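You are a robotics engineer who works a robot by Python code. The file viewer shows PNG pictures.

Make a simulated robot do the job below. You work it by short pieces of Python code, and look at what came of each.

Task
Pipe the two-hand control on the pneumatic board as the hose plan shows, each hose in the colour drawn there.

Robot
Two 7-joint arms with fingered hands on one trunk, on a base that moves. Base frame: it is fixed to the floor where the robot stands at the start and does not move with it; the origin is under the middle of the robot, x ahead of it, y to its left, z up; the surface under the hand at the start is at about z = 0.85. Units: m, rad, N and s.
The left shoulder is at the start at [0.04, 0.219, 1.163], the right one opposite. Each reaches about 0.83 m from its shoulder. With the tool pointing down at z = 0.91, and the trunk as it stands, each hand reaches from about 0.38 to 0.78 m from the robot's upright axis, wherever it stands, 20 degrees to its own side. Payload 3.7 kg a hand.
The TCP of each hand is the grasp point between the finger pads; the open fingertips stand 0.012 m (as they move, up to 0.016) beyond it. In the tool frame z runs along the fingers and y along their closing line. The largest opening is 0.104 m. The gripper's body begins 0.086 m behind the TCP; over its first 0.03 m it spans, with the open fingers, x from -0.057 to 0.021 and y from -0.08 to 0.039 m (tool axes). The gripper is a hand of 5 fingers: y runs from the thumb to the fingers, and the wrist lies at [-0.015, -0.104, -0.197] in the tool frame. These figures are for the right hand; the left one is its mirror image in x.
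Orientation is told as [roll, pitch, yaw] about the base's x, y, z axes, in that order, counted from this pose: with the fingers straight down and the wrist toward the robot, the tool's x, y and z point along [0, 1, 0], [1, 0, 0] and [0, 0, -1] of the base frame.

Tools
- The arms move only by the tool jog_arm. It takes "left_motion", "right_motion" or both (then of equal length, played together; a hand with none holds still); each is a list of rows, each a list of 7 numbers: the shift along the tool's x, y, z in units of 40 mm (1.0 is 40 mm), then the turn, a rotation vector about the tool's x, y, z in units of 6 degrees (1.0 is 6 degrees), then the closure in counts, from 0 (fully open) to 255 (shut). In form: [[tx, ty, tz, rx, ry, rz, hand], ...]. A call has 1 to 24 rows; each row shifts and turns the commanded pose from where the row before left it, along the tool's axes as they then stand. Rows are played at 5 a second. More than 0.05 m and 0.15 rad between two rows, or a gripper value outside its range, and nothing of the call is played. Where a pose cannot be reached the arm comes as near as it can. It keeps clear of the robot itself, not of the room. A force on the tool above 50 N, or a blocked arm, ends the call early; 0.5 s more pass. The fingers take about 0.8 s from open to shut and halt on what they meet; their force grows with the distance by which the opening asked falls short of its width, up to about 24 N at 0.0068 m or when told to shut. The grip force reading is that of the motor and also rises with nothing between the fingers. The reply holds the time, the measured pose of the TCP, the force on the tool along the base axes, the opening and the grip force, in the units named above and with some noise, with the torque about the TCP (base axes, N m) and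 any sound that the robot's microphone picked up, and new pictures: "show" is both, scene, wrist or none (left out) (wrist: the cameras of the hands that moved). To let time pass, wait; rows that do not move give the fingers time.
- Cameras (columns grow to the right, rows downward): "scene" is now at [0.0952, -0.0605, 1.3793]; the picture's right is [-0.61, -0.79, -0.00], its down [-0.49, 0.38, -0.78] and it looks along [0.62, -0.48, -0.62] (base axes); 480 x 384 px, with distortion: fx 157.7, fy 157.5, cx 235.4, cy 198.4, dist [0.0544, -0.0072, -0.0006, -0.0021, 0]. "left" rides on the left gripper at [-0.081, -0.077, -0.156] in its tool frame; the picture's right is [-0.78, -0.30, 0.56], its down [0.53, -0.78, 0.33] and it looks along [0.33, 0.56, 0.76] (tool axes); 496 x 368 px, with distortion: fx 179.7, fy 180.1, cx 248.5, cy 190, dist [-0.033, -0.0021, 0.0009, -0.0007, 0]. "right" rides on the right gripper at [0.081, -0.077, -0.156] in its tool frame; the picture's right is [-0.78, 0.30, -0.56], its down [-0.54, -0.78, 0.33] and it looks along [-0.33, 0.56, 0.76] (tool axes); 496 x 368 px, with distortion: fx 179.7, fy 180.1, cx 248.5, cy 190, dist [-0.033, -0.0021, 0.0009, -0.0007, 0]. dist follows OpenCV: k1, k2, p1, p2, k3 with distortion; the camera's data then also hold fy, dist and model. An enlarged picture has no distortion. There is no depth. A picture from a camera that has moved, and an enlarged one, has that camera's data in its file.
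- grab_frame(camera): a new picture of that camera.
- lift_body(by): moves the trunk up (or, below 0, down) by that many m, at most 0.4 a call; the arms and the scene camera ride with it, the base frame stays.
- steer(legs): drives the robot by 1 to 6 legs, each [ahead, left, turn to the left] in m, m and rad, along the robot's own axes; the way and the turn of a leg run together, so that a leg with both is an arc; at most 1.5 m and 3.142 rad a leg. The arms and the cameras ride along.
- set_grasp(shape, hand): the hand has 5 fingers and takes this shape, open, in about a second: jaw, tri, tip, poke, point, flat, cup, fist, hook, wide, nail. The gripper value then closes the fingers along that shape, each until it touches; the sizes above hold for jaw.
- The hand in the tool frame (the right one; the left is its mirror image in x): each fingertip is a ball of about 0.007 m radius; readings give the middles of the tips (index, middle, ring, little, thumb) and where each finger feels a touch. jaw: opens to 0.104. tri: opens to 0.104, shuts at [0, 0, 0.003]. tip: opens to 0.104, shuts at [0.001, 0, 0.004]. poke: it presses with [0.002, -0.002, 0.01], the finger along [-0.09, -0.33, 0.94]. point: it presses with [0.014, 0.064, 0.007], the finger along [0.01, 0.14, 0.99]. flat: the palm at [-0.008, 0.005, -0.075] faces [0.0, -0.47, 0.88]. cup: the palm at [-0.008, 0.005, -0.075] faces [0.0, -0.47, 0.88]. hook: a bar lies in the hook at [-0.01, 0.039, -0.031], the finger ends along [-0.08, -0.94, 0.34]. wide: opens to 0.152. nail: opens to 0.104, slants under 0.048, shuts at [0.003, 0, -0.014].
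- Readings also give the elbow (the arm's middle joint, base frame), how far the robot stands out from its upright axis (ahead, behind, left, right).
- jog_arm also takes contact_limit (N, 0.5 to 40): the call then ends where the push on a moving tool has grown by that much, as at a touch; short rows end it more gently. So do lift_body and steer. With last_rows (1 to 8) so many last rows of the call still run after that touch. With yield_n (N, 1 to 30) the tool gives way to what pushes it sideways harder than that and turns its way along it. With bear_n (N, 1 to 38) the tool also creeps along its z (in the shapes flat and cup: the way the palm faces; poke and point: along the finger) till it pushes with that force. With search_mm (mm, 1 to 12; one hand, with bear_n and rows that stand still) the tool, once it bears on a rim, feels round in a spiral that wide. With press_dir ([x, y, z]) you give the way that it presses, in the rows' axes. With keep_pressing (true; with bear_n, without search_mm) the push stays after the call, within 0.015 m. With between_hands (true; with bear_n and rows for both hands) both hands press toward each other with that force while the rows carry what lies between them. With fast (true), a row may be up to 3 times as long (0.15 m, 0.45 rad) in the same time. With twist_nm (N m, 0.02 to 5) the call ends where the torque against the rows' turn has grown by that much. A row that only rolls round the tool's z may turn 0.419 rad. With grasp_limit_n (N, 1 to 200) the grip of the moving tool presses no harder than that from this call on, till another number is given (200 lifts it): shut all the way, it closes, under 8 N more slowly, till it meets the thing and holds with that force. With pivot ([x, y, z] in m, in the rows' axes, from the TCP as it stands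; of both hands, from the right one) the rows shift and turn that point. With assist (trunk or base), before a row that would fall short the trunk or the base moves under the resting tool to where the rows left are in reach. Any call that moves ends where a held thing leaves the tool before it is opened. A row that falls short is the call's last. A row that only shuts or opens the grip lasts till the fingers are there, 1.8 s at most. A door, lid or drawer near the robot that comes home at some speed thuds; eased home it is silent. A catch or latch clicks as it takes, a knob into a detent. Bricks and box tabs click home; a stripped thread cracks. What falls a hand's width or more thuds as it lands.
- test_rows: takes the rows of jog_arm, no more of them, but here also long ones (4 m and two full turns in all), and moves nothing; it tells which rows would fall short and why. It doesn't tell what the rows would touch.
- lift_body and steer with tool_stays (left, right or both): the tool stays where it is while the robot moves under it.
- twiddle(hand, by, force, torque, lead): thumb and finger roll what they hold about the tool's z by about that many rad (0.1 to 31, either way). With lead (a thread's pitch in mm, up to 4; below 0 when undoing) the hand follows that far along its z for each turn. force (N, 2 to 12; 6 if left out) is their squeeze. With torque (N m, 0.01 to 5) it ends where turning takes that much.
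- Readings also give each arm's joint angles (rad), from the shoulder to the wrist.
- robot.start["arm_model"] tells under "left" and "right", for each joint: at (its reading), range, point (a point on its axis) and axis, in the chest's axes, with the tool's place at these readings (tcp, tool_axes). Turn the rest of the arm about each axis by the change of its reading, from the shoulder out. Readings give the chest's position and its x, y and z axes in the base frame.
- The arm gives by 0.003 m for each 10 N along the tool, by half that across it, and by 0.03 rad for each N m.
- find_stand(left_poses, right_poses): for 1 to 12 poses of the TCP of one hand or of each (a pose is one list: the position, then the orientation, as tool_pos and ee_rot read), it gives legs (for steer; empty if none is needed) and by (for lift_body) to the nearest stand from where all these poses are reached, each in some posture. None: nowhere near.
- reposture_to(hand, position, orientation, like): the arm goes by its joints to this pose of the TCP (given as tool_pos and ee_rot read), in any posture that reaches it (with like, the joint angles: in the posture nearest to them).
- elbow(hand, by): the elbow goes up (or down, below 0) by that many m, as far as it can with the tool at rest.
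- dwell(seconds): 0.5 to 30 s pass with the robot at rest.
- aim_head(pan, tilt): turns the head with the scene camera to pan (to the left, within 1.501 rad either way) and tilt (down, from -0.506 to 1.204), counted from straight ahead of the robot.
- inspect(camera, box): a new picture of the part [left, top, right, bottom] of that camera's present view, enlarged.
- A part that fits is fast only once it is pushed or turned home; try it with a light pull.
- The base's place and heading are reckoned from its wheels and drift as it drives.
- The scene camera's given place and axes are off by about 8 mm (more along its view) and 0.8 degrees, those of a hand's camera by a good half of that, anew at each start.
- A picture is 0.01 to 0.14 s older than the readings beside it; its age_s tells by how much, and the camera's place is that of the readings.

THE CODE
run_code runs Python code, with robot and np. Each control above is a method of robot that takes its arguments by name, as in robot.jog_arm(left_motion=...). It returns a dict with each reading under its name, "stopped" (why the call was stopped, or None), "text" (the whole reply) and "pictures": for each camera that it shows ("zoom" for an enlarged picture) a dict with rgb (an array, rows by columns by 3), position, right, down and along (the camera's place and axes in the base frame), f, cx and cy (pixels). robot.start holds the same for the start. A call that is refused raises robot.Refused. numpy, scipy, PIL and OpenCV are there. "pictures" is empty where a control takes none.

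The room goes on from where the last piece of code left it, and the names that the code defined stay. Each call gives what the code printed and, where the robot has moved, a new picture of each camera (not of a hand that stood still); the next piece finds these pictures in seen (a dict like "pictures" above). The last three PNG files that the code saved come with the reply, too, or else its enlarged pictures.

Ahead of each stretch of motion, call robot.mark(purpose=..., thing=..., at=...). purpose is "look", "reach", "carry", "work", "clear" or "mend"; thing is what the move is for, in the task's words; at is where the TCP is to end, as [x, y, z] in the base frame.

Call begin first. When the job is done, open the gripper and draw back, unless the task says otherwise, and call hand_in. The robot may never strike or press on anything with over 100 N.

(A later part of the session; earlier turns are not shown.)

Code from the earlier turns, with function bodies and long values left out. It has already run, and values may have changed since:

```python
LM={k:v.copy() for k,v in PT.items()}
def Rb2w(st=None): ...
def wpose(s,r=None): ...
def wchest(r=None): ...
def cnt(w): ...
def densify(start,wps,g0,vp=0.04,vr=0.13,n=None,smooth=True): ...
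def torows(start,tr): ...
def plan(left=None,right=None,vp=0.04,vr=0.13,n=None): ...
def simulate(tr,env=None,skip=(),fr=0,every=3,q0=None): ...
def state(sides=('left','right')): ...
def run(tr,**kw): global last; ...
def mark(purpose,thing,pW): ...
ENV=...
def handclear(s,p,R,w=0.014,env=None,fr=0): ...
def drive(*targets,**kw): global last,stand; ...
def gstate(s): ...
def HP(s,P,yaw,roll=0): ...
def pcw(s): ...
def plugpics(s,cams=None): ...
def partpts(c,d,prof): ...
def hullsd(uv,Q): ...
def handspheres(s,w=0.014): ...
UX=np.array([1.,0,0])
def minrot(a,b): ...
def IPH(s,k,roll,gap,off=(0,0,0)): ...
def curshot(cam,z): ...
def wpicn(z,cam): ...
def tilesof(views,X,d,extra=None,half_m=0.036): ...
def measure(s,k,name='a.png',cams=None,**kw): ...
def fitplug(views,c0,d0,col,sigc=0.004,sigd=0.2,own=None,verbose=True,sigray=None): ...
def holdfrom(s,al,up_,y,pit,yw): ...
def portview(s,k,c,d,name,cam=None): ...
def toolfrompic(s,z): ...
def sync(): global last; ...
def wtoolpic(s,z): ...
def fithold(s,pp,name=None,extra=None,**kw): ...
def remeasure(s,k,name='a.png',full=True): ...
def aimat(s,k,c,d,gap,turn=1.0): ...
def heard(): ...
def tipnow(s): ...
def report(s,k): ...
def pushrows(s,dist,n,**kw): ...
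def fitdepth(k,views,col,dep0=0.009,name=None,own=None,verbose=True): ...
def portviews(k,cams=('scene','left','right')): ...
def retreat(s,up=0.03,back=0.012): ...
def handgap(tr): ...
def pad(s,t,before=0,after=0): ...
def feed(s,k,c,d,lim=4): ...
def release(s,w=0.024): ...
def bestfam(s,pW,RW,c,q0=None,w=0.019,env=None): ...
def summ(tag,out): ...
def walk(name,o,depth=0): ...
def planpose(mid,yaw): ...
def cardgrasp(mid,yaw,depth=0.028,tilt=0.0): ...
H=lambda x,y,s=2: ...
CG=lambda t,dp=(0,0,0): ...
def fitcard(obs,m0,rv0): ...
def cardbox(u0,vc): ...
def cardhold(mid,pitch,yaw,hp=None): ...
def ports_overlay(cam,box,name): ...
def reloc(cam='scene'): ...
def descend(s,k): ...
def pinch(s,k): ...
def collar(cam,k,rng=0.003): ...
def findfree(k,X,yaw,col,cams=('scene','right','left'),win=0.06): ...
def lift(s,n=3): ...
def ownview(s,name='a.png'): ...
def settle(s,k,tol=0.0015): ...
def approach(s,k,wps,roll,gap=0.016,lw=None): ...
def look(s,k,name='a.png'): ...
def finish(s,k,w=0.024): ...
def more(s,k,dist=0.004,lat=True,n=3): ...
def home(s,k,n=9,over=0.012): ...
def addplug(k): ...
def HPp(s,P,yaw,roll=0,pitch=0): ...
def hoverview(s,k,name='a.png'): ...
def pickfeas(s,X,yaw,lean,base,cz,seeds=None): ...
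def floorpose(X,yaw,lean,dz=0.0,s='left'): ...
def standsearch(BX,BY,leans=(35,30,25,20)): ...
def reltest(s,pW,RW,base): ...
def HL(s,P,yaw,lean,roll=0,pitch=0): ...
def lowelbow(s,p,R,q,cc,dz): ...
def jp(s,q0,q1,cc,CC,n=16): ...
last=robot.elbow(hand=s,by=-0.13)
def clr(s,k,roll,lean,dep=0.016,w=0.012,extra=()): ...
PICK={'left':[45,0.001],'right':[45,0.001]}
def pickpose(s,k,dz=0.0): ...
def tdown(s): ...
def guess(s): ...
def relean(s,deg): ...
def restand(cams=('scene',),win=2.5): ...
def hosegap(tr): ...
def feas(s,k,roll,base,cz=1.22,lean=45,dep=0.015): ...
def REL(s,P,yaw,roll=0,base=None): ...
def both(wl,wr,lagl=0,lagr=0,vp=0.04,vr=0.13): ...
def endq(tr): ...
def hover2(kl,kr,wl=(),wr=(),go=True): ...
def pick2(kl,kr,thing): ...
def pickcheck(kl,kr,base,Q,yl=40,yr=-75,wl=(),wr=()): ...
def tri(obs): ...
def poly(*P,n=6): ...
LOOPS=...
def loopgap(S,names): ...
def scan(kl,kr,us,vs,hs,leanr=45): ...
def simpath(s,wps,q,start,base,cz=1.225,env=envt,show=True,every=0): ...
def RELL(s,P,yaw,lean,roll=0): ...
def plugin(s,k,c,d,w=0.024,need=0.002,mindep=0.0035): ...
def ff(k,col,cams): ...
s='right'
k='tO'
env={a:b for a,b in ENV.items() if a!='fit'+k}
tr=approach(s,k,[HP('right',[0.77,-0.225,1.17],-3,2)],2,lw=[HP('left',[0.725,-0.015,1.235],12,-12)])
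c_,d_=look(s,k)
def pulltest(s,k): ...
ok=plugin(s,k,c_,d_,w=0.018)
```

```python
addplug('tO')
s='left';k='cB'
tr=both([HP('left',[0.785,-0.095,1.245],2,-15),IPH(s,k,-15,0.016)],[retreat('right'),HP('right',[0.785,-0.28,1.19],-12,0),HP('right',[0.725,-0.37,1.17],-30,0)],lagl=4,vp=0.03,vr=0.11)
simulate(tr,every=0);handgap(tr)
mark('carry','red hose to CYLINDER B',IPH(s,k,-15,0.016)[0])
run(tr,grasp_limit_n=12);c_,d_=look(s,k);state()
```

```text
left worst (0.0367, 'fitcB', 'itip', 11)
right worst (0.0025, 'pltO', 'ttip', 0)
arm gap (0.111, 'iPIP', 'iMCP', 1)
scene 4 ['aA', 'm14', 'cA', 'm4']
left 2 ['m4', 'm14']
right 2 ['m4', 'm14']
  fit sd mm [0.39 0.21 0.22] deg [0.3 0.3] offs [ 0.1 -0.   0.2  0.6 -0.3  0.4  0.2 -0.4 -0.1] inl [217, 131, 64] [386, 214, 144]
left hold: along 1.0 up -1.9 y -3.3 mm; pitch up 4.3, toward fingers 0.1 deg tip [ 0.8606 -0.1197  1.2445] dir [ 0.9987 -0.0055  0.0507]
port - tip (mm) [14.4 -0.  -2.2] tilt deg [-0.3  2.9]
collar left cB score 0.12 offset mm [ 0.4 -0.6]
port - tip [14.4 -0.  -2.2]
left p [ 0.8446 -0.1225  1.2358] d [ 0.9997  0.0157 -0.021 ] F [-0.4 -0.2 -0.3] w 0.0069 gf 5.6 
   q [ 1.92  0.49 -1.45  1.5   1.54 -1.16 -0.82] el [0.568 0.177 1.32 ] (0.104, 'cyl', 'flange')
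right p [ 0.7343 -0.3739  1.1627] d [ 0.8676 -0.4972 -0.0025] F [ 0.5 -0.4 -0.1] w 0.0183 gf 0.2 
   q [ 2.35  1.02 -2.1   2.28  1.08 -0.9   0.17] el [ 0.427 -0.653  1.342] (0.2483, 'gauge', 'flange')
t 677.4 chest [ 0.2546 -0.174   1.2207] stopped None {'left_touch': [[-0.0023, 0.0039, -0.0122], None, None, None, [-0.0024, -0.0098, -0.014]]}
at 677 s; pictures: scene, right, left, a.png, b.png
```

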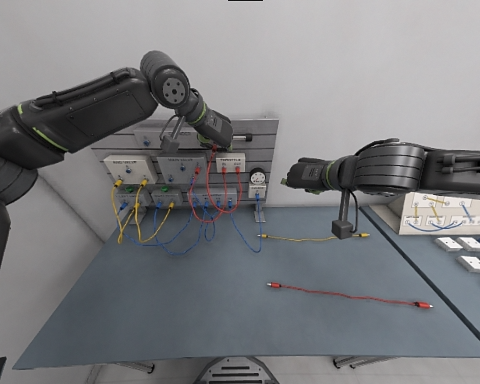

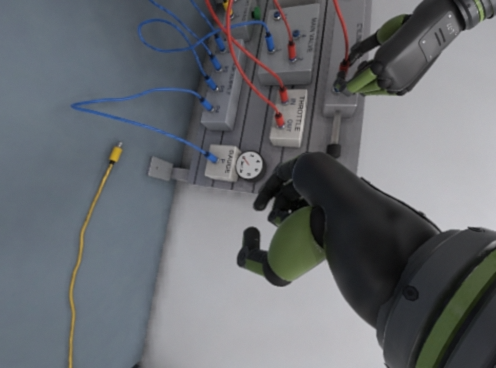

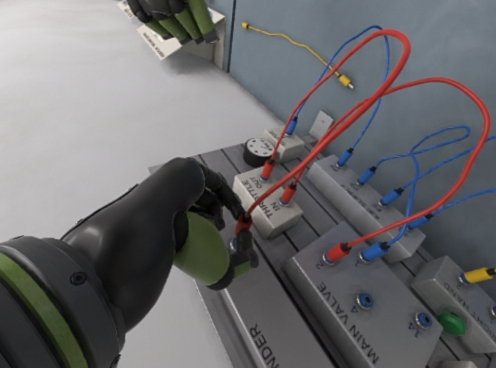

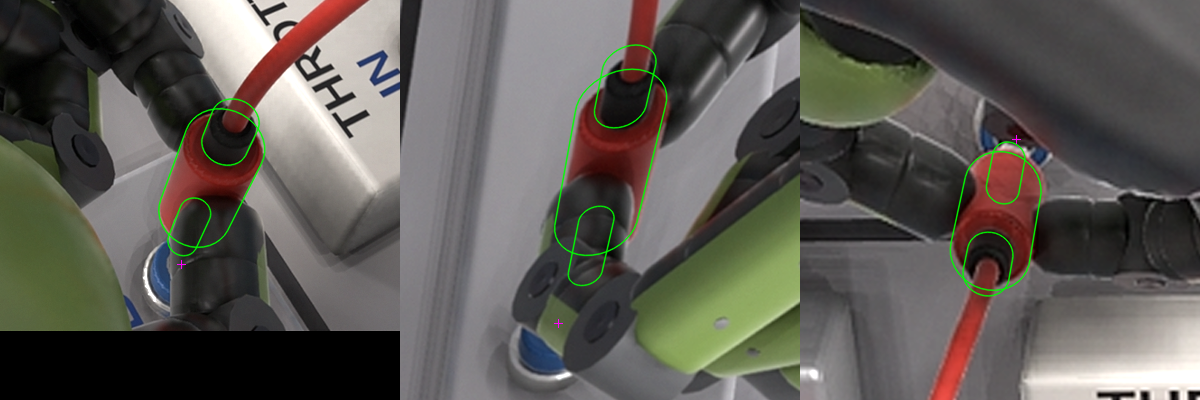

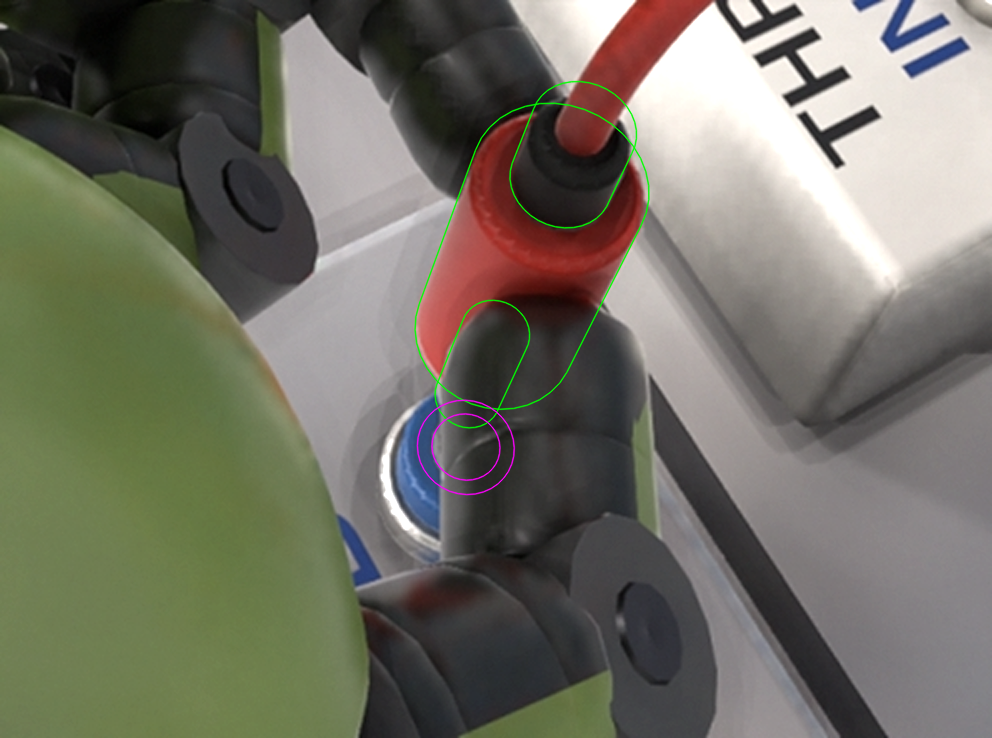

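```python
ok=plugin(s,k,c_,d_,w=0.024);print(ok);ownview(s)
```

```text
clearance at home (0.0079, 'cyl', 'rPIP')
STOPPED stopped in row 9 (left hand): the force on the tool changed by as much as was asked; the commanded pose now lies on the row's line, as far along as the tool got
t 679.9 depth 3.3 lat [1.4 1.6] F [-1.2  2.   0.8] gf 10.1 [] stopped in row 9 (left hand): the force on the tool changed by as much as was asked; the commanded pose now lies on the row's line, as far along as the tool got
NOT IN
False
at 680 s; pictures: scene, left, a.png
```

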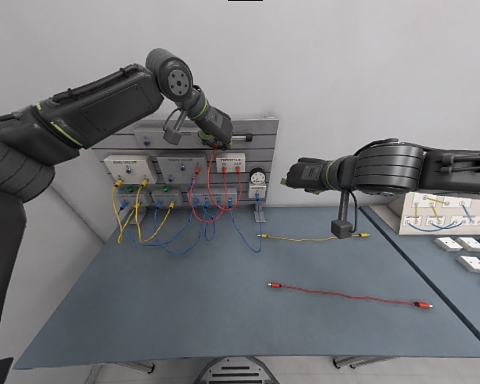

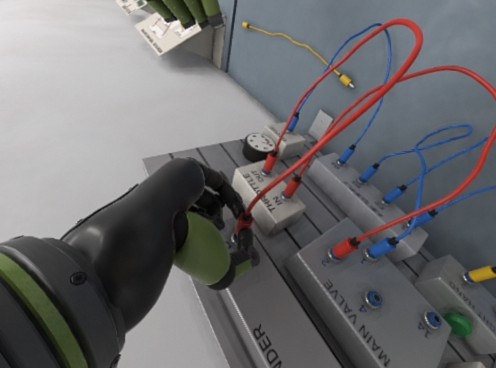

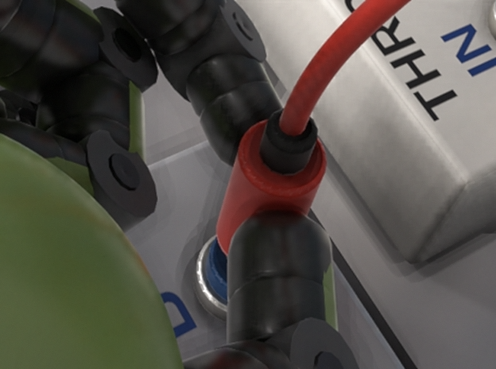

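```python
c_,d_=look(s,k);report(s,k);fitdepth(k,portviews(k),'r',name='c.png')
```

```text
scene 4 ['aA', 'm14', 'cA', 'm4']
left 2 ['m4', 'm14']
right 2 ['m4', 'm14']
  fit sd mm [0.4  0.21 0.23] deg [0.3 0.3] offs [ 0.   0.   0.1  0.5 -0.2  0.3  0.4 -0.1 -0. ] inl [218, 110, 67] [381, 203, 141]
left hold: along 1.2 up -3.1 y -2.2 mm; pitch up 3.4, toward fingers -2.8 deg tip [ 0.8788 -0.1184  1.2427] dir [0.9987 0.0502 0.0012]
port - tip (mm) [-3.8 -1.3 -0.4] tilt deg [2.9 0.1]
collar left cB score 0.08 offset mm [2.8 1.3]
port - tip [-3.8 -1.3 -0.4]
t 679.9 depth 3.5 lat [1.9 0.1] F [-1.2  2.   0.8] gf 10.1 [] stopped in row 9 (left hand): the force on the tool changed by as much as was asked; the commanded pose now lies on the row's line, as far along as the tool got
depth on axis mm 5.0
at 680 s; pictures: a.png, b.png, c.png
```

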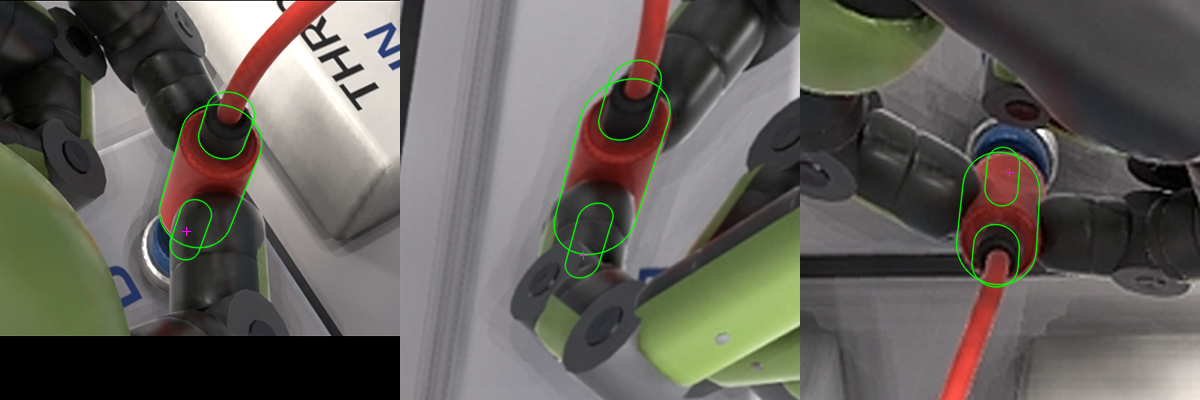

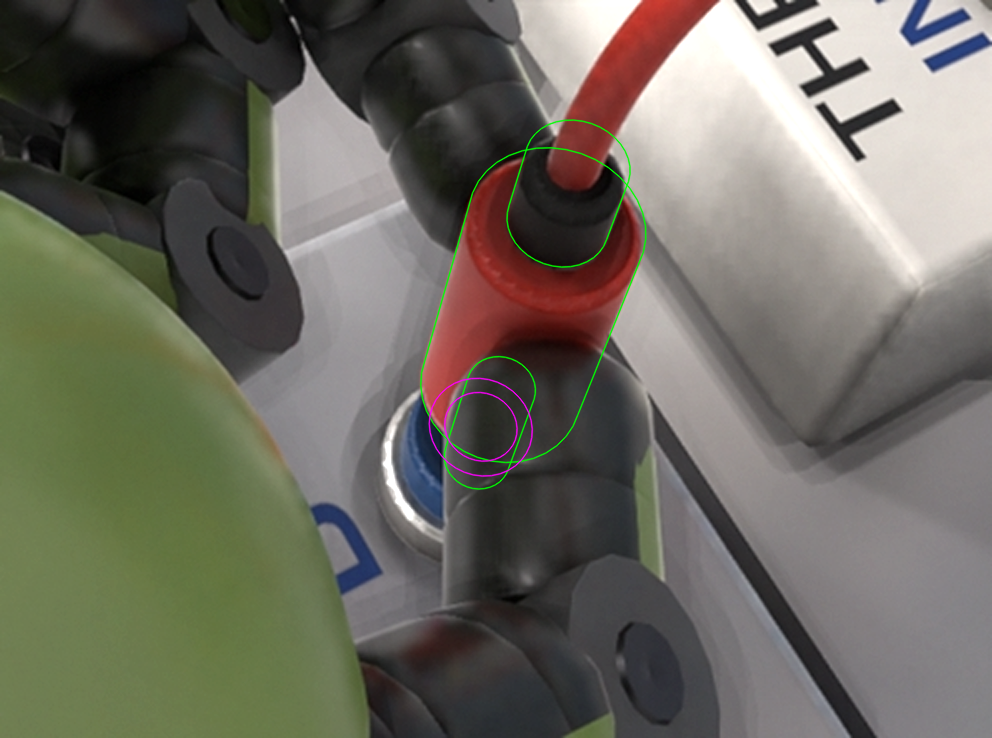

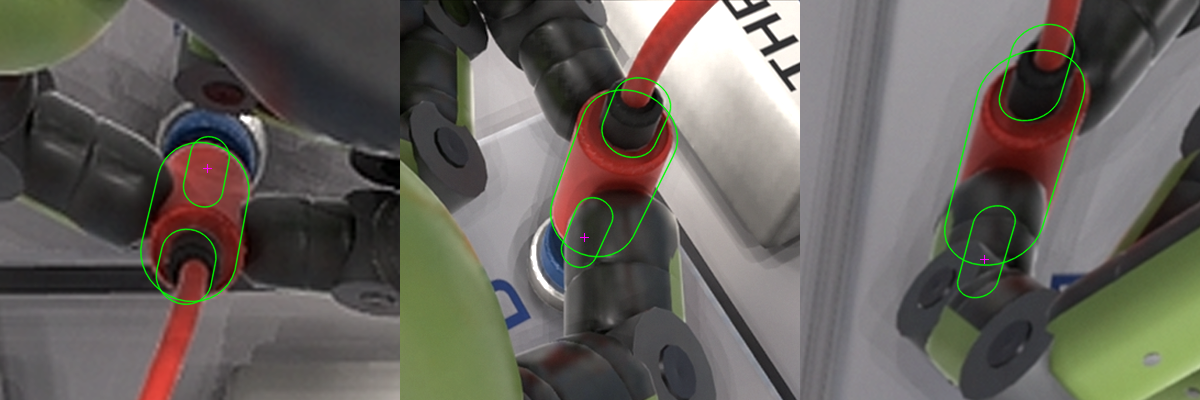

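```python
def square(s,k,c,d,adv=0.0015):
    p,R=wpose(s);Q=minrot(d,UX);tip=c+0.026*d;tgt=tip+UX*adv;tgt[1:]=0.7*tip[1:]+0.3*LM[k][1:]
    run({s:densify(wpose(s),[(tgt-Q@(tip-p),Q@R)],255.,n=2)},contact_limit=6);report(s,k)
square(s,k,c_,d_)
ok=finish(s,k,0.024);print(ok);ownview(s)
```

```text
t 680.8 depth 3.9 lat [0.5 0.8] F [-3.9  1.3 -0.1] gf 11.1 [] None
STOPPED stopped in row 9 (left hand): the force on the tool changed by as much as was asked; the commanded pose now lies on the row's line, as far along as the tool got
t 683.4 depth 16.6 lat [-1.3  1.9] F [-7.1  1.2  1.6] gf 24.3 ['heard: snap'] stopped in row 9 (left hand): the force on the tool changed by as much as was asked; the commanded pose now lies on the row's line, as far along as the tool got
t 684.7 depth 14.8 lat [0.7 0.3] F [ 7.5 -0.6  3.3] gf 24.3 [] None
685.8 left gf 0.0 w 0.0257 tips [-0.0036, 0.0204, -0.0128] [-0.0031, -0.0214, -0.0152] touch [None, None, None, None, None]
True
at 686 s; pictures: scene, left, a.png
```

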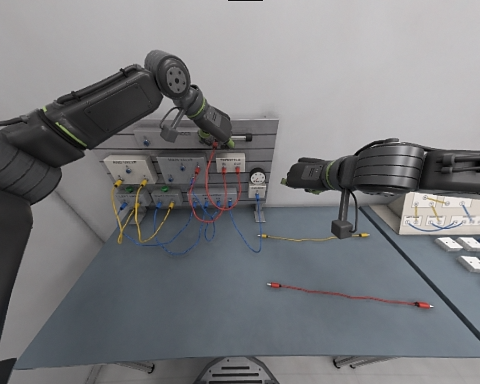

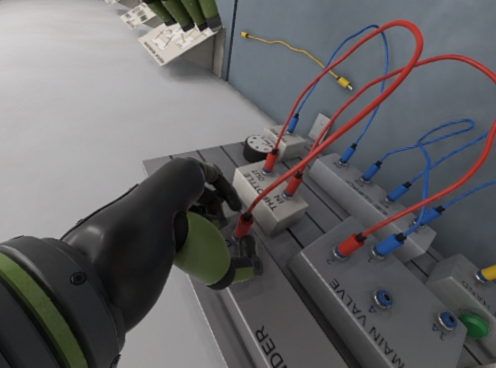

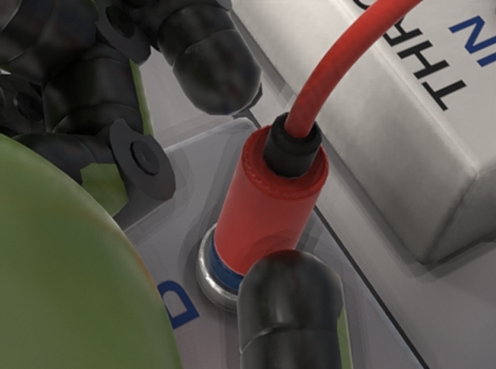

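```python
addplug('cB')
LOOPS['red2']=poly([.84,-.121,1.242],[.78,-.12,1.23],[.72,-.13,1.18],[.68,-.16,1.12],[.72,-.19,1.11],[.78,-.195,1.14],[.84,-.194,1.148])
wl=[retreat('left'),HP('left',[0.765,-0.085,1.28],20,-10),REL('left',[0.42,0.13,1.24],58)]
wr=[REL('right',[0.45,-0.21,1.16],-60)]
tr=both(wl,wr);simulate(tr,every=0);handgap(tr);Q=endq(tr)
c,C=wchest();simpath('left',wl,np.array(last['left_joint angles']),wpose('left'),(c[0],c[1],0))
mark('clear','red hose at CYLINDER B',tr['left'][-1][0]);run(tr)
print('tO',end=' ');fitdepth('tO',portviews('tO'),'r',name='c.png');print('cB',end=' ');fitdepth('cB',portviews('cB'),'r',name='b.png')
mark('reach','yellow hose',LM['Fl'])
drive((0.25,-0.50,0));sync();restand(cams=('scene','left'))
ff('Fl','y',('left','scene'));ff('Fr','y',('right','scene'))
```

```text
left worst (0.0065, 'plcB', 'ttip', 0)
right worst (0.1494, 'gauge', 'iDIP', 0)
arm gap (0.125, 'cam', 'cam', 11)
   left 12 [ 2.16  0.57 -1.56  2.2   1.21 -1.75  0.7 ] el [0.53 0.2  1.38] lim 0.25 e 0.000 q6 1.22 (0.016, 'fitcB', 'ttip') (0.02, 'red2', 'ttip')
tO depth on axis mm 13.0
cB depth on axis mm 12.0
legs [[-0.004 -0.325  0.008]]
at [ 0.251  -0.5007  1.2198] 0.006412019226940174 None
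scene 2 ['aA', 'm14']
left 4 ['cA', 'aA', 'm4', 'm14']
stand [ 0.253 -0.498  1.22 ] new obs 6
left [ 0.7954 -0.3024  0.8578] 81.9 rms 0.21 size 0.22
scene [ 0.7958 -0.3029  0.8578] 81.9 rms 0.13 size 0.24
Fl2 [ 0.7956 -0.3027  0.8578] [81.8772 81.9098] was [ 0.7923 -0.3048  0.8578]
right [ 0.7983 -0.7387  0.8577] -86.7 rms 0.29 size 0.1
scene not found
Fr2 [ 0.7983 -0.7387  0.8577] [-86.6569] was [ 0.7938 -0.742   0.8577]
at 691 s; pictures: scene, right, left, c.png, b.png
```

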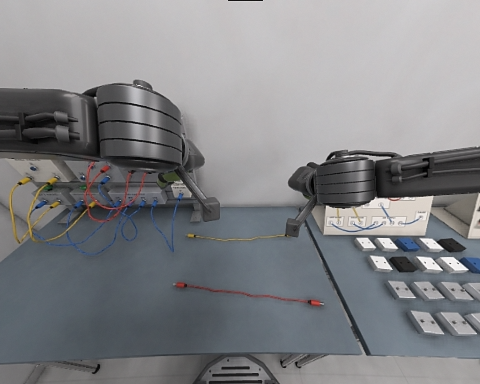

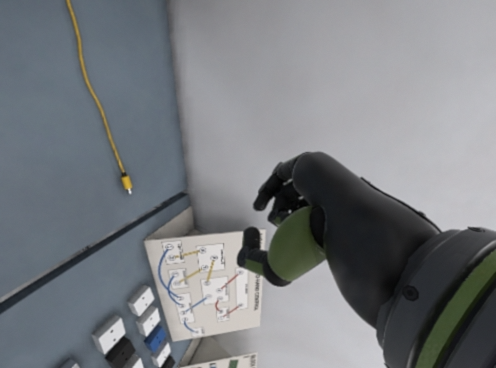

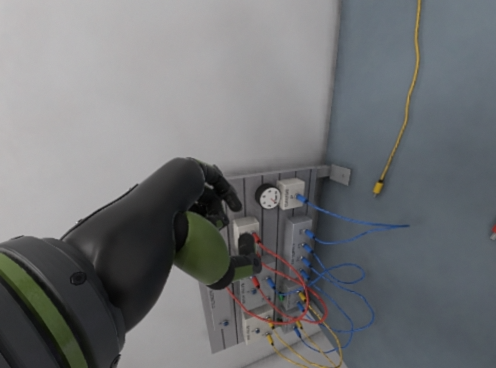

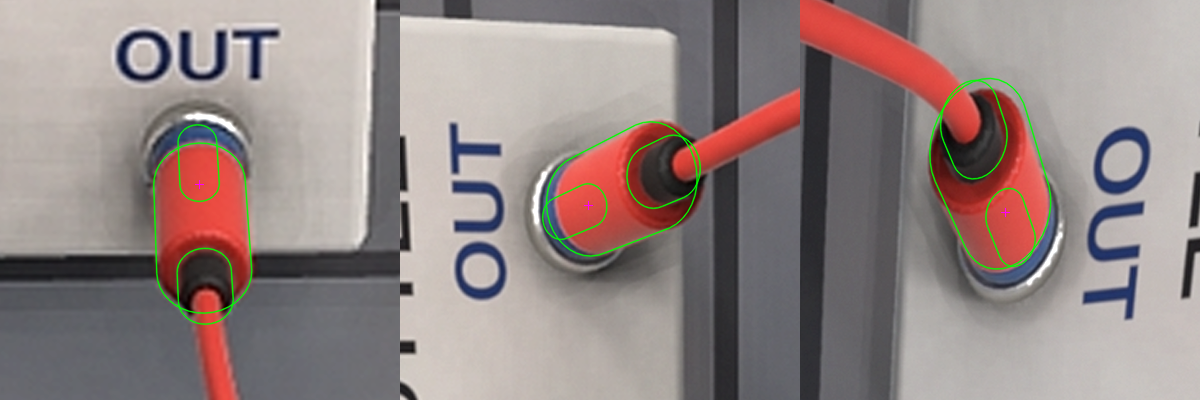

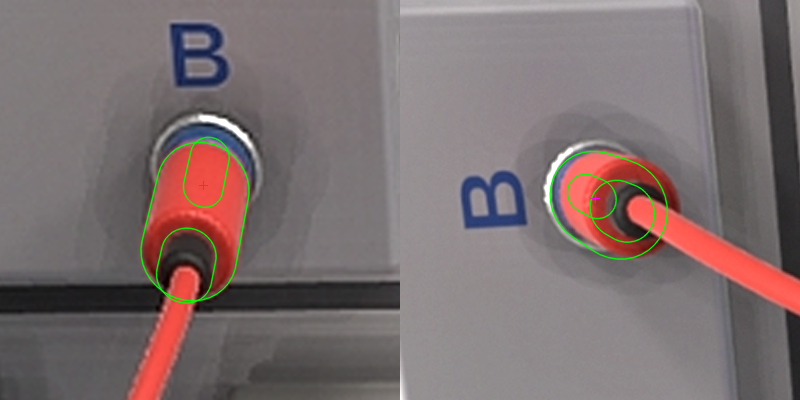

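```python
LOOPS['gauge']=poly([.84,-.277,1.02],[.78,-.277,1.015],[.73,-.272,.989],[.69,-.265,.94],[.67,-.25,.90],[.72,-.2,.91],[.78,-.16,.96],[.84,-.15,.98])
PICK['left']=[45,0.001];PICK['right']=[45,0.001]
pl=pickpose('left','Fl2',0.03)
wl=[HP('left',[0.76,-0.36,1.02],76),(pl[0]+[0,-0.022,0.025],pl[1]),pl,pickpose('left','Fl2',0.008)]
wr=[pickpose('right','Fr2',0.06),pickpose('right','Fr2',0.008)]
tr=plan(left=wl,right=wr)
for s_ in tr: tr[s_]=[(p,R,cnt(0.024)) for p,R,g in tr[s_]]
simulate(tr,every=0);handgap(tr)
c,C=wchest();simpath('left',wl,np.array(last['left_joint angles']),wpose('left'),(c[0],c[1],0.3))
for r in (-20,-10,0): print(r,'R m14',clr('right','m14',r,45),'L aA',clr('left','aA',r,45),clr('left','aA',r+5,45))
```

```text
left worst (0.008, 'table', 'itip', 12)
right worst (0.008, 'table', 'itip', 12)
arm gap (0.049, 'cam', 'cam', 7)
   left 13 [ 1.43  0.36 -2.11  1.57  0.51 -1.48  1.2 ] el [ 0.59 -0.18  1.17] lim 0.23 e 0.000 q6 1.48 (0.039, 'foot', 'iPIP') (0.041, 'red2', 'elbow')
-20 R m14 (0.0113, 'main', 'lDIP') L aA (0.0126, 'and', 'lPIP') (0.0128, 'and', 'rPIP')
-10 R m14 (0.0113, 'main', 'lPIP') L aA (0.0128, 'and', 'rPIP') (0.0128, 'and', 'rPIP')
0 R m14 (0.0106, 'main', 'lPIP') L aA (0.0128, 'and', 'rPIP') (0.0129, 'and', 'rPIP')
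at 691 s; pictures: none, as the robot has not moved
```

```python
t_=robot.test_rows(**{s_+'_motion':torows(wpose(s_),t) for s_,t in tr.items()})['text'];print(t_[:60])
if t_.startswith('every'):
    mark('reach','yellow hose (both plugs)',pickpose('left','Fl2')[0])
    run(tr,grasp_limit_n=10);settle('left','Fl2');settle('right','Fr2');hoverview('left','Fl2','a.png');hoverview('right','Fr2','b.png');state()
```

```text
every row is in reach
left fingertips at the last pose, as n
hover error mm [0.3 2.7 0.9]
hover error mm [ 1.4  1.7 -0.1]
left p [ 0.7978 -0.2957  0.8567] d [0.1444 0.9895 0.003 ] F [ 0.2  0.6 -0.4] w 0.0242 gf 0.1 
   q [ 1.43  0.38 -2.09  1.59  0.5  -1.49  1.18] el [ 0.588 -0.176  1.166] (0.0434, 'table', 'cam')
right p [ 0.7984 -0.7503  0.8577] d [ 0.0571 -0.9984 -0.0002] F [ 0.6  0.1 -0.4] w 0.0235 gf 0.1 
   q [ 1.49  0.45 -2.17  1.6   0.56 -1.46  1.24] el [ 0.585 -0.839  1.184] (0.0463, 'table', 'cam')
t 694.3 chest [ 0.2538 -0.5001  1.2194] stopped None {}
at 694 s; pictures: scene, right, left, a.png, b.png
```

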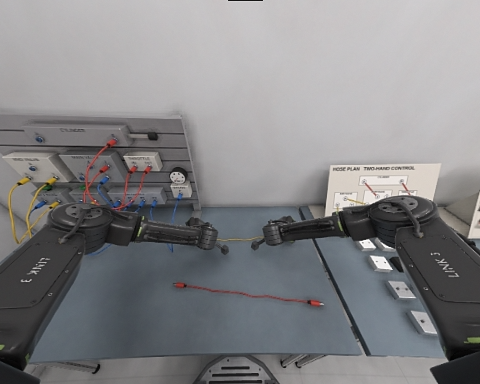

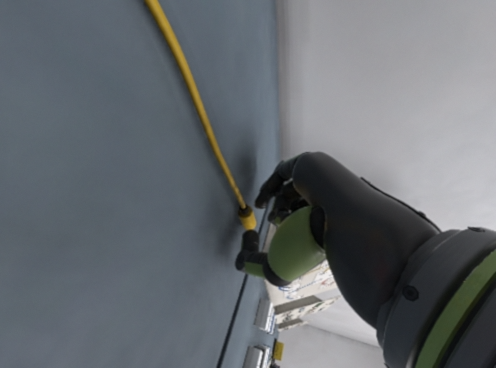

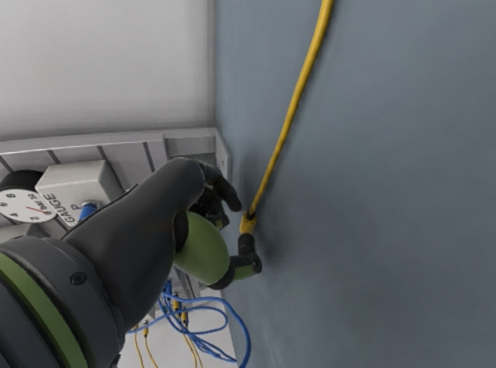

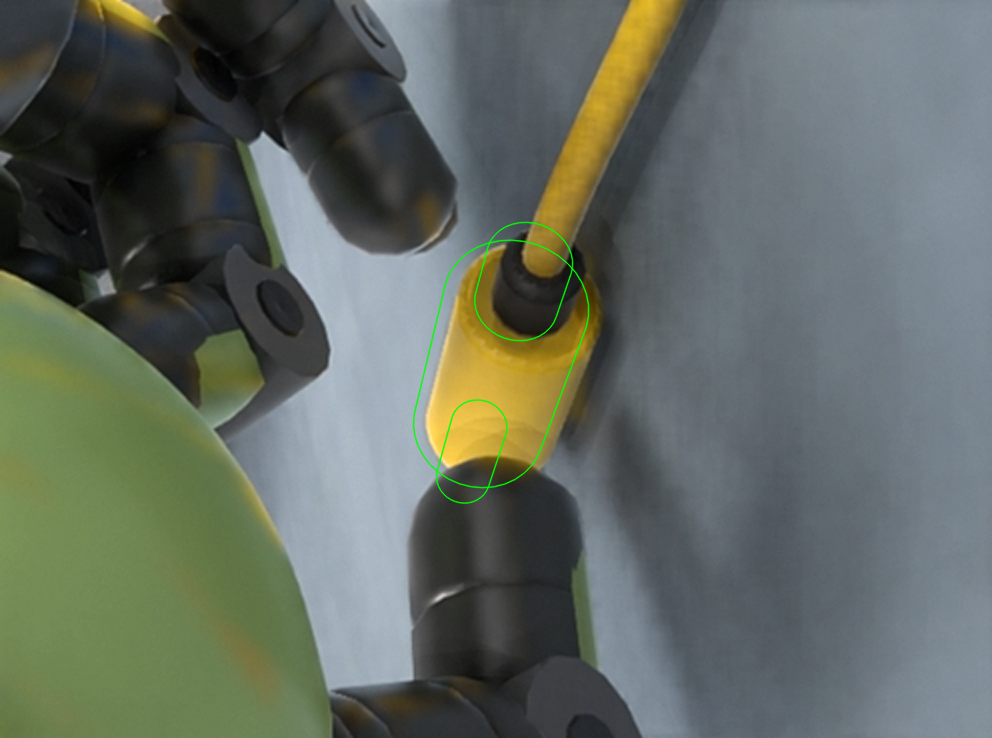

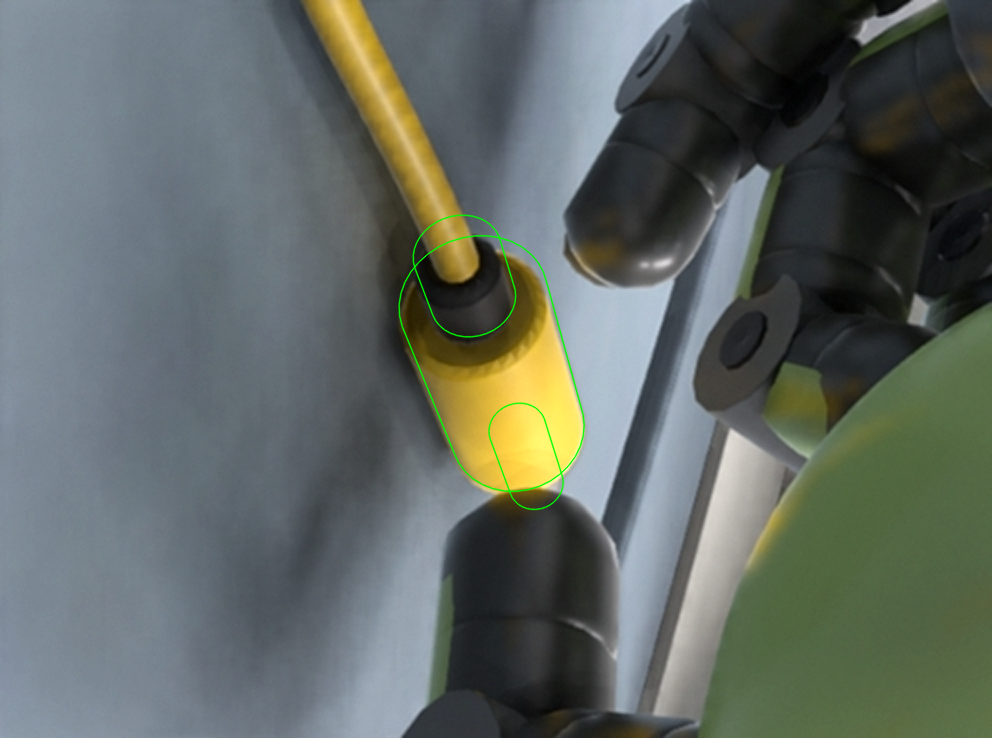

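```python
pick2('Fl2','Fr2','yellow hose');state()
```

```text
STOPPED stopped in row 4 (left hand): the force on the tool changed by as much as was asked; the commanded pose now lies on the row's line, as far along as the tool got
z of pinch 0.8575941824481186 F [-0.2 -0.6 -0.1]
697.4 left gf 9.8 w 0.0093 tips [-0.003, 0.0108, -0.0142] [-0.0036, -0.014, -0.0154] touch [[-0.0017, 0.0055, -0.0095], None, None, None, [-0.0022, -0.0073, -0.0122]]
STOPPED stopped in row 4 (right hand): the force on the tool changed by as much as was asked; the commanded pose now lies on the row's line, as far along as the tool got
z of pinch 0.8569599725004211 F [ 0.2 -0.5  1.3]
700.1 right gf 9.6 w 0.0099 tips [0.0028, 0.0101, -0.0122] [0.0032, -0.0143, -0.016] touch [[0.0048, 0.0061, -0.0088], None, None, None, [0.0028, -0.0083, -0.0153]]
701.4 left gf 4.9 w 0.0084 tips [-0.0028, 0.0113, -0.0131] [-0.0036, -0.014, -0.0154] touch [[-0.002, 0.0054, -0.0118], None, None, None, [-0.003, -0.0082, -0.0139]]
701.4 right gf 5.8 w 0.0084 tips [0.0028, 0.0101, -0.0122] [0.0027, -0.0146, -0.0151] touch [[0.0014, 0.0061, -0.0126], None, None, None, [0.0019, -0.0084, -0.0137]]
left p [ 0.7989 -0.2936  0.8658] d [0.1361 0.9907 0.0036] F [-0.2 -0.6 -0.3] w 0.0084 gf 4.9 
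   q [ 1.45  0.39 -2.09  1.6   0.52 -1.5   1.17] el [ 0.59  -0.174  1.173] (0.0528, 'table', 'cam')
right p [ 0.8001 -0.7466  0.8658] d [ 0.0554 -0.9985 -0.0024] F [-0.5  0.4 -0.1] w 0.0084 gf 5.8 
   q [ 1.49  0.45 -2.15  1.6   0.56 -1.48  1.23] el [ 0.588 -0.839  1.186] (0.0523, 'table', 'cam')
t 701.4 chest [ 0.2558 -0.5002  1.2193] stopped None {'left_touch': [[-0.002, 0.0054, -0.0118], None, None, None, [-0.003, -0.0082, -0.0139]], 'right_touch': [[0.0014, 0.0061, -0.0126], None, None, None, [0.0019, -0.0084, -0.0137]]}
at 701 s; pictures: scene, right, left, a.png
```

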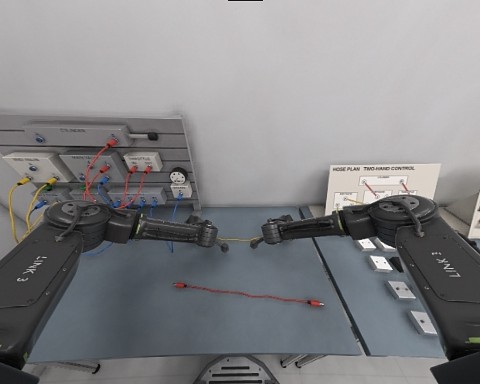

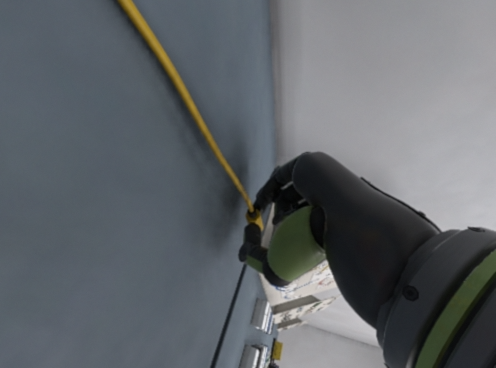

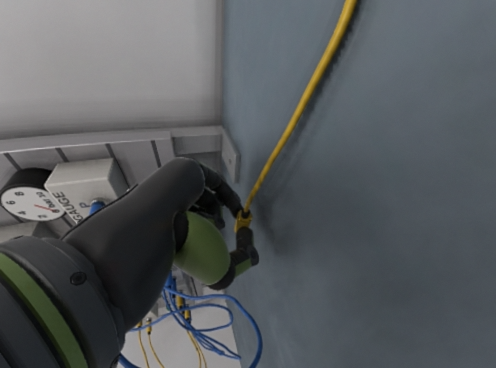

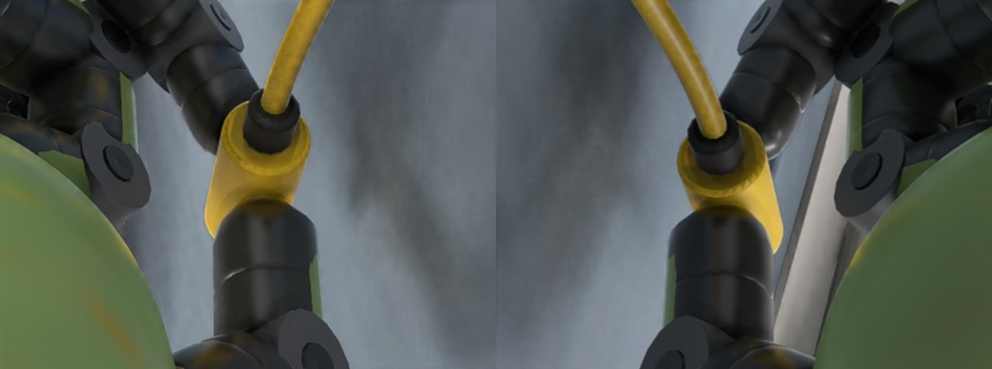

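```python
sync()
wl=[HP('left',[0.79,-0.33,0.915],80),HP('left',[0.75,-0.36,1.05],58),REL('left',[0.405,0.125,1.245],22,-10)]
wr=[HP('right',[0.795,-0.745,0.925],-83),HP('right',[0.75,-0.70,1.06],-60),REL('right',[0.405,-0.12,1.245],-20,-8)]
tr=plan(left=wl,right=wr);simulate(tr,every=0);handgap(tr);hosegap(tr);Q=endq(tr);print(Q)
t_=robot.test_rows(**{s_+'_motion':torows(wpose(s_),t)[:24] for s_,t in tr.items()})['text'];print(len(tr['left']),t_[:100])
c,C=wchest();simpath('left',wl,np.array(last['left_joint angles']),wpose('left'),(c[0],c[1],0.3))
for base in [(0.25,-0.02,3)]:
    simpath('right',[HP('right',[0.70,0.0,1.19],-5,-10),HP('right',[0.78,0.055,1.125],0,-10),IPH('right','m14',-10,0.016),IPH('right','m14',-10,-0.016)],Q['right'],REL('right',[0.405,-0.12,1.245],-20,-8,base=base),base)
    simpath('left',[HP('left',[0.71,0.24,1.20],12,-10),IPH('left','aA',-10,0.016),IPH('left','aA',-10,-0.016)],Q['left'],REL('left',[0.405,0.125,1.245],22,-10,base=base),base)
```

```text
left worst (0.0307, 'table', 'itip', 0)
right worst (0.0315, 'table', 'itip', 0)
arm gap (0.072, 'cam', 'cam', 1)
tail distance [0.386 0.376 0.36  0.342 0.324 0.308 0.293 0.28  0.267 0.255 0.243 0.233 0.229]
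{'left': array([ 2.3037,  0.8173, -1.6294,  2.2488,  1.479 , -1.2669,  0.0151]), 'right': array([ 2.4219,  0.8451, -1.7709,  2.2674,  1.5021, -1.1245,  0.0039])}
13 every row is in reach
left fingertips at the last pose, as now bent (base frame): [[0.53, -0.533, 1.
   left 13 [ 2.3   0.82 -1.65  2.26  1.46 -1.25  0.03] el [ 0.47 -0.06  1.38] lim 0.20 e 0.000 q6 1.25 (0.054, 'foot', 'iDIP') (0.044, 'red2', 'elbow')
   right 11 [ 1.85  0.2  -1.86  1.28  1.62 -0.69 -0.7 ] el [ 0.61 -0.26  1.31] lim 0.25 e 0.000 q6 0.67 (0.0061, 'main', 'lDIP') (0.035, 'yel2', 'iPIP')
   left 10 [ 1.81  0.76 -1.68  1.36  1.96 -0.91 -1.43] el [0.5  0.42 1.28] lim 0.25 e 0.000 q6 0.88 (0.0088, 'fitaA', 'ttip') (0.037, 'yel2', 'iDIP')
at 701 s; pictures: scene
```

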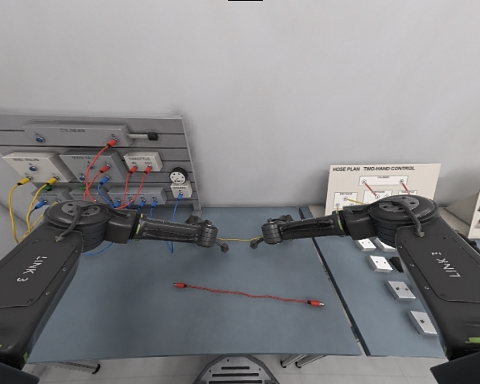

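```python
mark('carry','yellow hose to MAIN VALVE 14 and AND A',LM['m14']-UX*0.04)
run(tr,grasp_limit_n=12);gstate('left');gstate('right')
if not last['stopped'] and last['left_grip_width']>0.004 and last['right_grip_width']>0.004:
    drive((0.25,-0.015,0));sync();restand(cams=('scene','left','right'))
    for s_ in ('left','right'): fithold(s_,plugpics(s_),s_[0]+'_hold.png')
    print(pcw('left'),pcw('right'))
```

```text
704.6 left gf 5.3 w 0.0087 tips [-0.0034, 0.01, -0.014] [-0.0036, -0.014, -0.0154] touch [[-0.0026, 0.0069, -0.0121], None, None, None, [-0.0019, -0.0081, -0.0129]]
704.6 right gf 5.5 w 0.0086 tips [0.004, 0.0109, -0.0136] [0.0027, -0.0146, -0.0151] touch [[0.0016, 0.0063, -0.0125], None, None, None, [0.0016, -0.008, -0.0135]]
legs [[-0.002  0.485 -0.005]]
at [ 0.2494 -0.0048  1.2189] 0.012898537844983697 None
scene 2 ['m14', 'cA']
left 0 []
right 4 ['m14', 'm4', 'aA', 'cA']
stand [ 0.247 -0.013  1.219] new obs 6
  fit sd mm [0.4  0.19 0.22] deg [0.3 0.2] offs [-0.  -0.1  0.1  0.8 -0.8  0.2 -0.2  0.2 -0.1] inl [221, 167, 58] [376, 268, 181]
left hold: along -1.9 up -2.4 y -0.6 mm; pitch up 2.4, toward fingers -1.3 deg tip [0.6754 0.1212 1.2444] dir [0.9198 0.3894 0.0492]
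  fit sd mm [0.38 0.2  0.21] deg [0.3 0.2] offs [ 0.1  0.1  0.1  0.1 -0.1  0.1 -0.   0.8 -0.1] inl [215, 191, 54] [396, 321, 155]
right hold: along 3.4 up -1.1 y 1.0 mm; pitch up 2.1, toward fingers -0.9 deg tip [ 0.682  -0.1445  1.2442] dir [ 0.9364 -0.3491  0.0354]
[0.6535 0.1108 1.2454] [ 0.6543 -0.1349  1.2448]
at 708 s; pictures: scene, right, left, l_hold.png, r_hold.png
```

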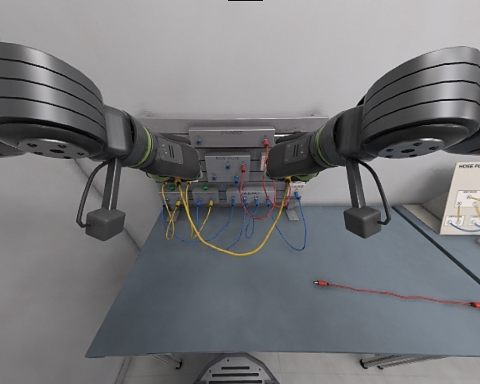

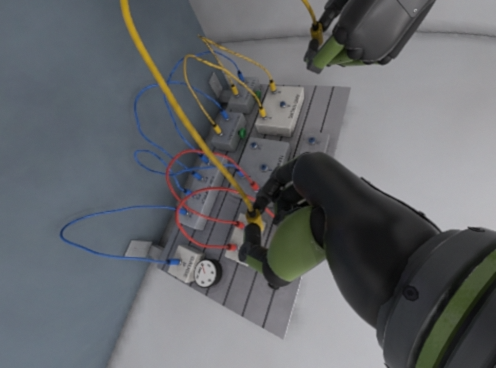

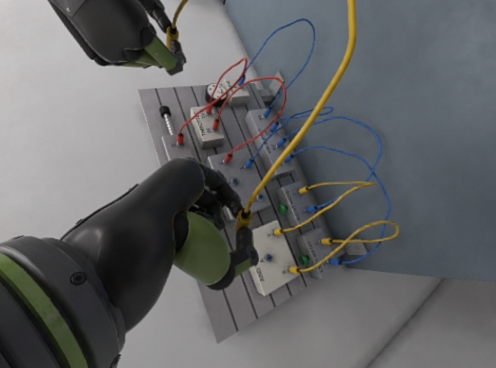

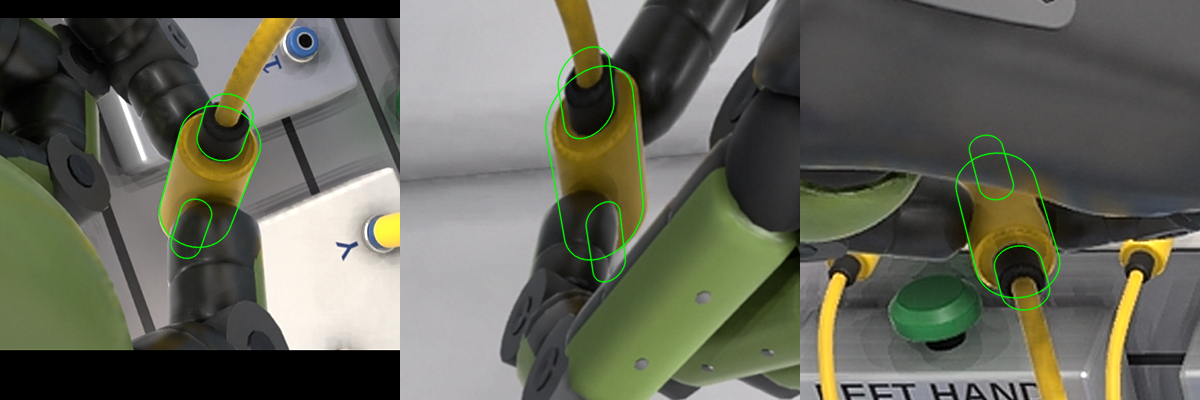

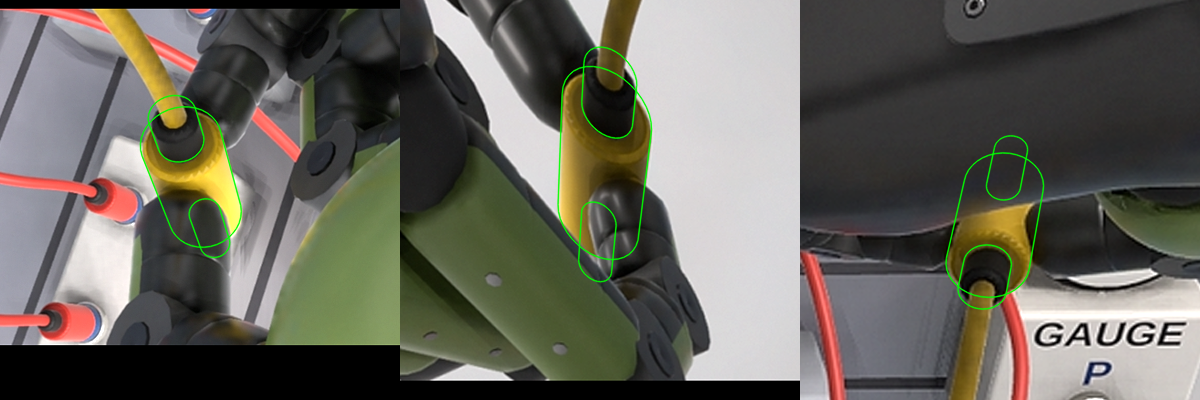

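```python
s='right';k='m14'
wr=[HP('right',[0.70,0.0,1.195],-5,-10),HP('right',[0.78,0.055,1.125],0,-10)]
tr=approach(s,k,wr,-10,lw=[HP('left',[0.69,0.205,1.22],16,-10),HP('left',[0.725,0.245,1.19],12,-10)]);hosegap(tr);print(endq(tr))
c,C=wchest();simpath('right',wr+[IPH(s,k,-10,0.016)],np.array(last['right_joint angles']),wpose('right'),(c[0],c[1],0.5))
mark('carry','yellow hose to MAIN VALVE 14',IPH(s,k,-10,0.016)[0])
run(tr);c_,d_=look(s,k);state()
```

```text
left worst (0.0637, 'wall', 'elbow', 12)
right worst (0.0377, 'fitm14', 'itip', 12)
arm gap (0.056, 'iPIP', 'iPIP', 5)
tail distance [0.225 0.216 0.206 0.195 0.186 0.176 0.181 0.188 0.192 0.197 0.208 0.22  0.225]
{'left': array([ 2.0759,  1.2336, -1.6967,  2.0791,  1.5692, -1.0023, -0.7663]), 'right': array([ 1.8848,  0.2007, -1.8643,  1.4432,  1.42  , -0.677 , -0.4679])}
   right 11 [ 1.88  0.21 -1.88  1.46  1.4  -0.67 -0.44] el [ 0.59 -0.27  1.32] lim 0.25 e 0.000 q6 0.67 (0.0373, 'rem1', 'tIP') (0.038, 'yel2', 'iPIP')
scene 2 ['aA', 'cA']
left 0 []
right 1 ['m4']
  fit sd mm [0.47 0.25 0.26] deg [0.4 0.2] offs [ 0.   0.1  0.1 -0.1 -0.7 -0.1 -0.5  0.2 -0.2] inl [219, 55, 32] [393, 124, 87]
right hold: along 2.4 up -0.7 y -0.0 mm; pitch up 2.8, toward fingers -2.1 deg tip [0.8582 0.0599 1.1025] dir [ 0.9995 -0.0201  0.0226]
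port - tip (mm) [16.9  3.5 -0.4] tilt deg [-1.2  1.3]
collar right m14 score 0.81 offset mm [0.1 0.2]
port - tip [16.9  3.6 -0.2]
left p [0.7331 0.2465 1.1818] d [0.9781 0.2083 0.001 ] F [ 1.1 -0.8 -0.3] w 0.0086 gf 5.2 
   q [ 2.06  1.24 -1.68  2.09  1.56 -1.   -0.77] el [0.393 0.503 1.276] (0.0623, 'wall', 'elbow')
right p [0.8405 0.0601 1.0941] d [ 0.9994  0.0078 -0.0328] F [ 0.3 -1.4 -0.7] w 0.0087 gf 5.3 
   q [ 1.88  0.2  -1.86  1.45  1.39 -0.68 -0.45] el [ 0.587 -0.275  1.312] (0.0815, 'rem2', 'flange')
t 711.6 chest [ 0.2459 -0.0129  1.2223] stopped None {'left_touch': [[-0.002, 0.0051, -0.0125], None, None, None, [-0.0023, -0.0075, -0.0143]], 'right_touch': [[0.0031, 0.0062, -0.0124], None, None, None, [0.0024, -0.0072, -0.015]]}
at 712 s; pictures: scene, right, left, a.png, b.png
```

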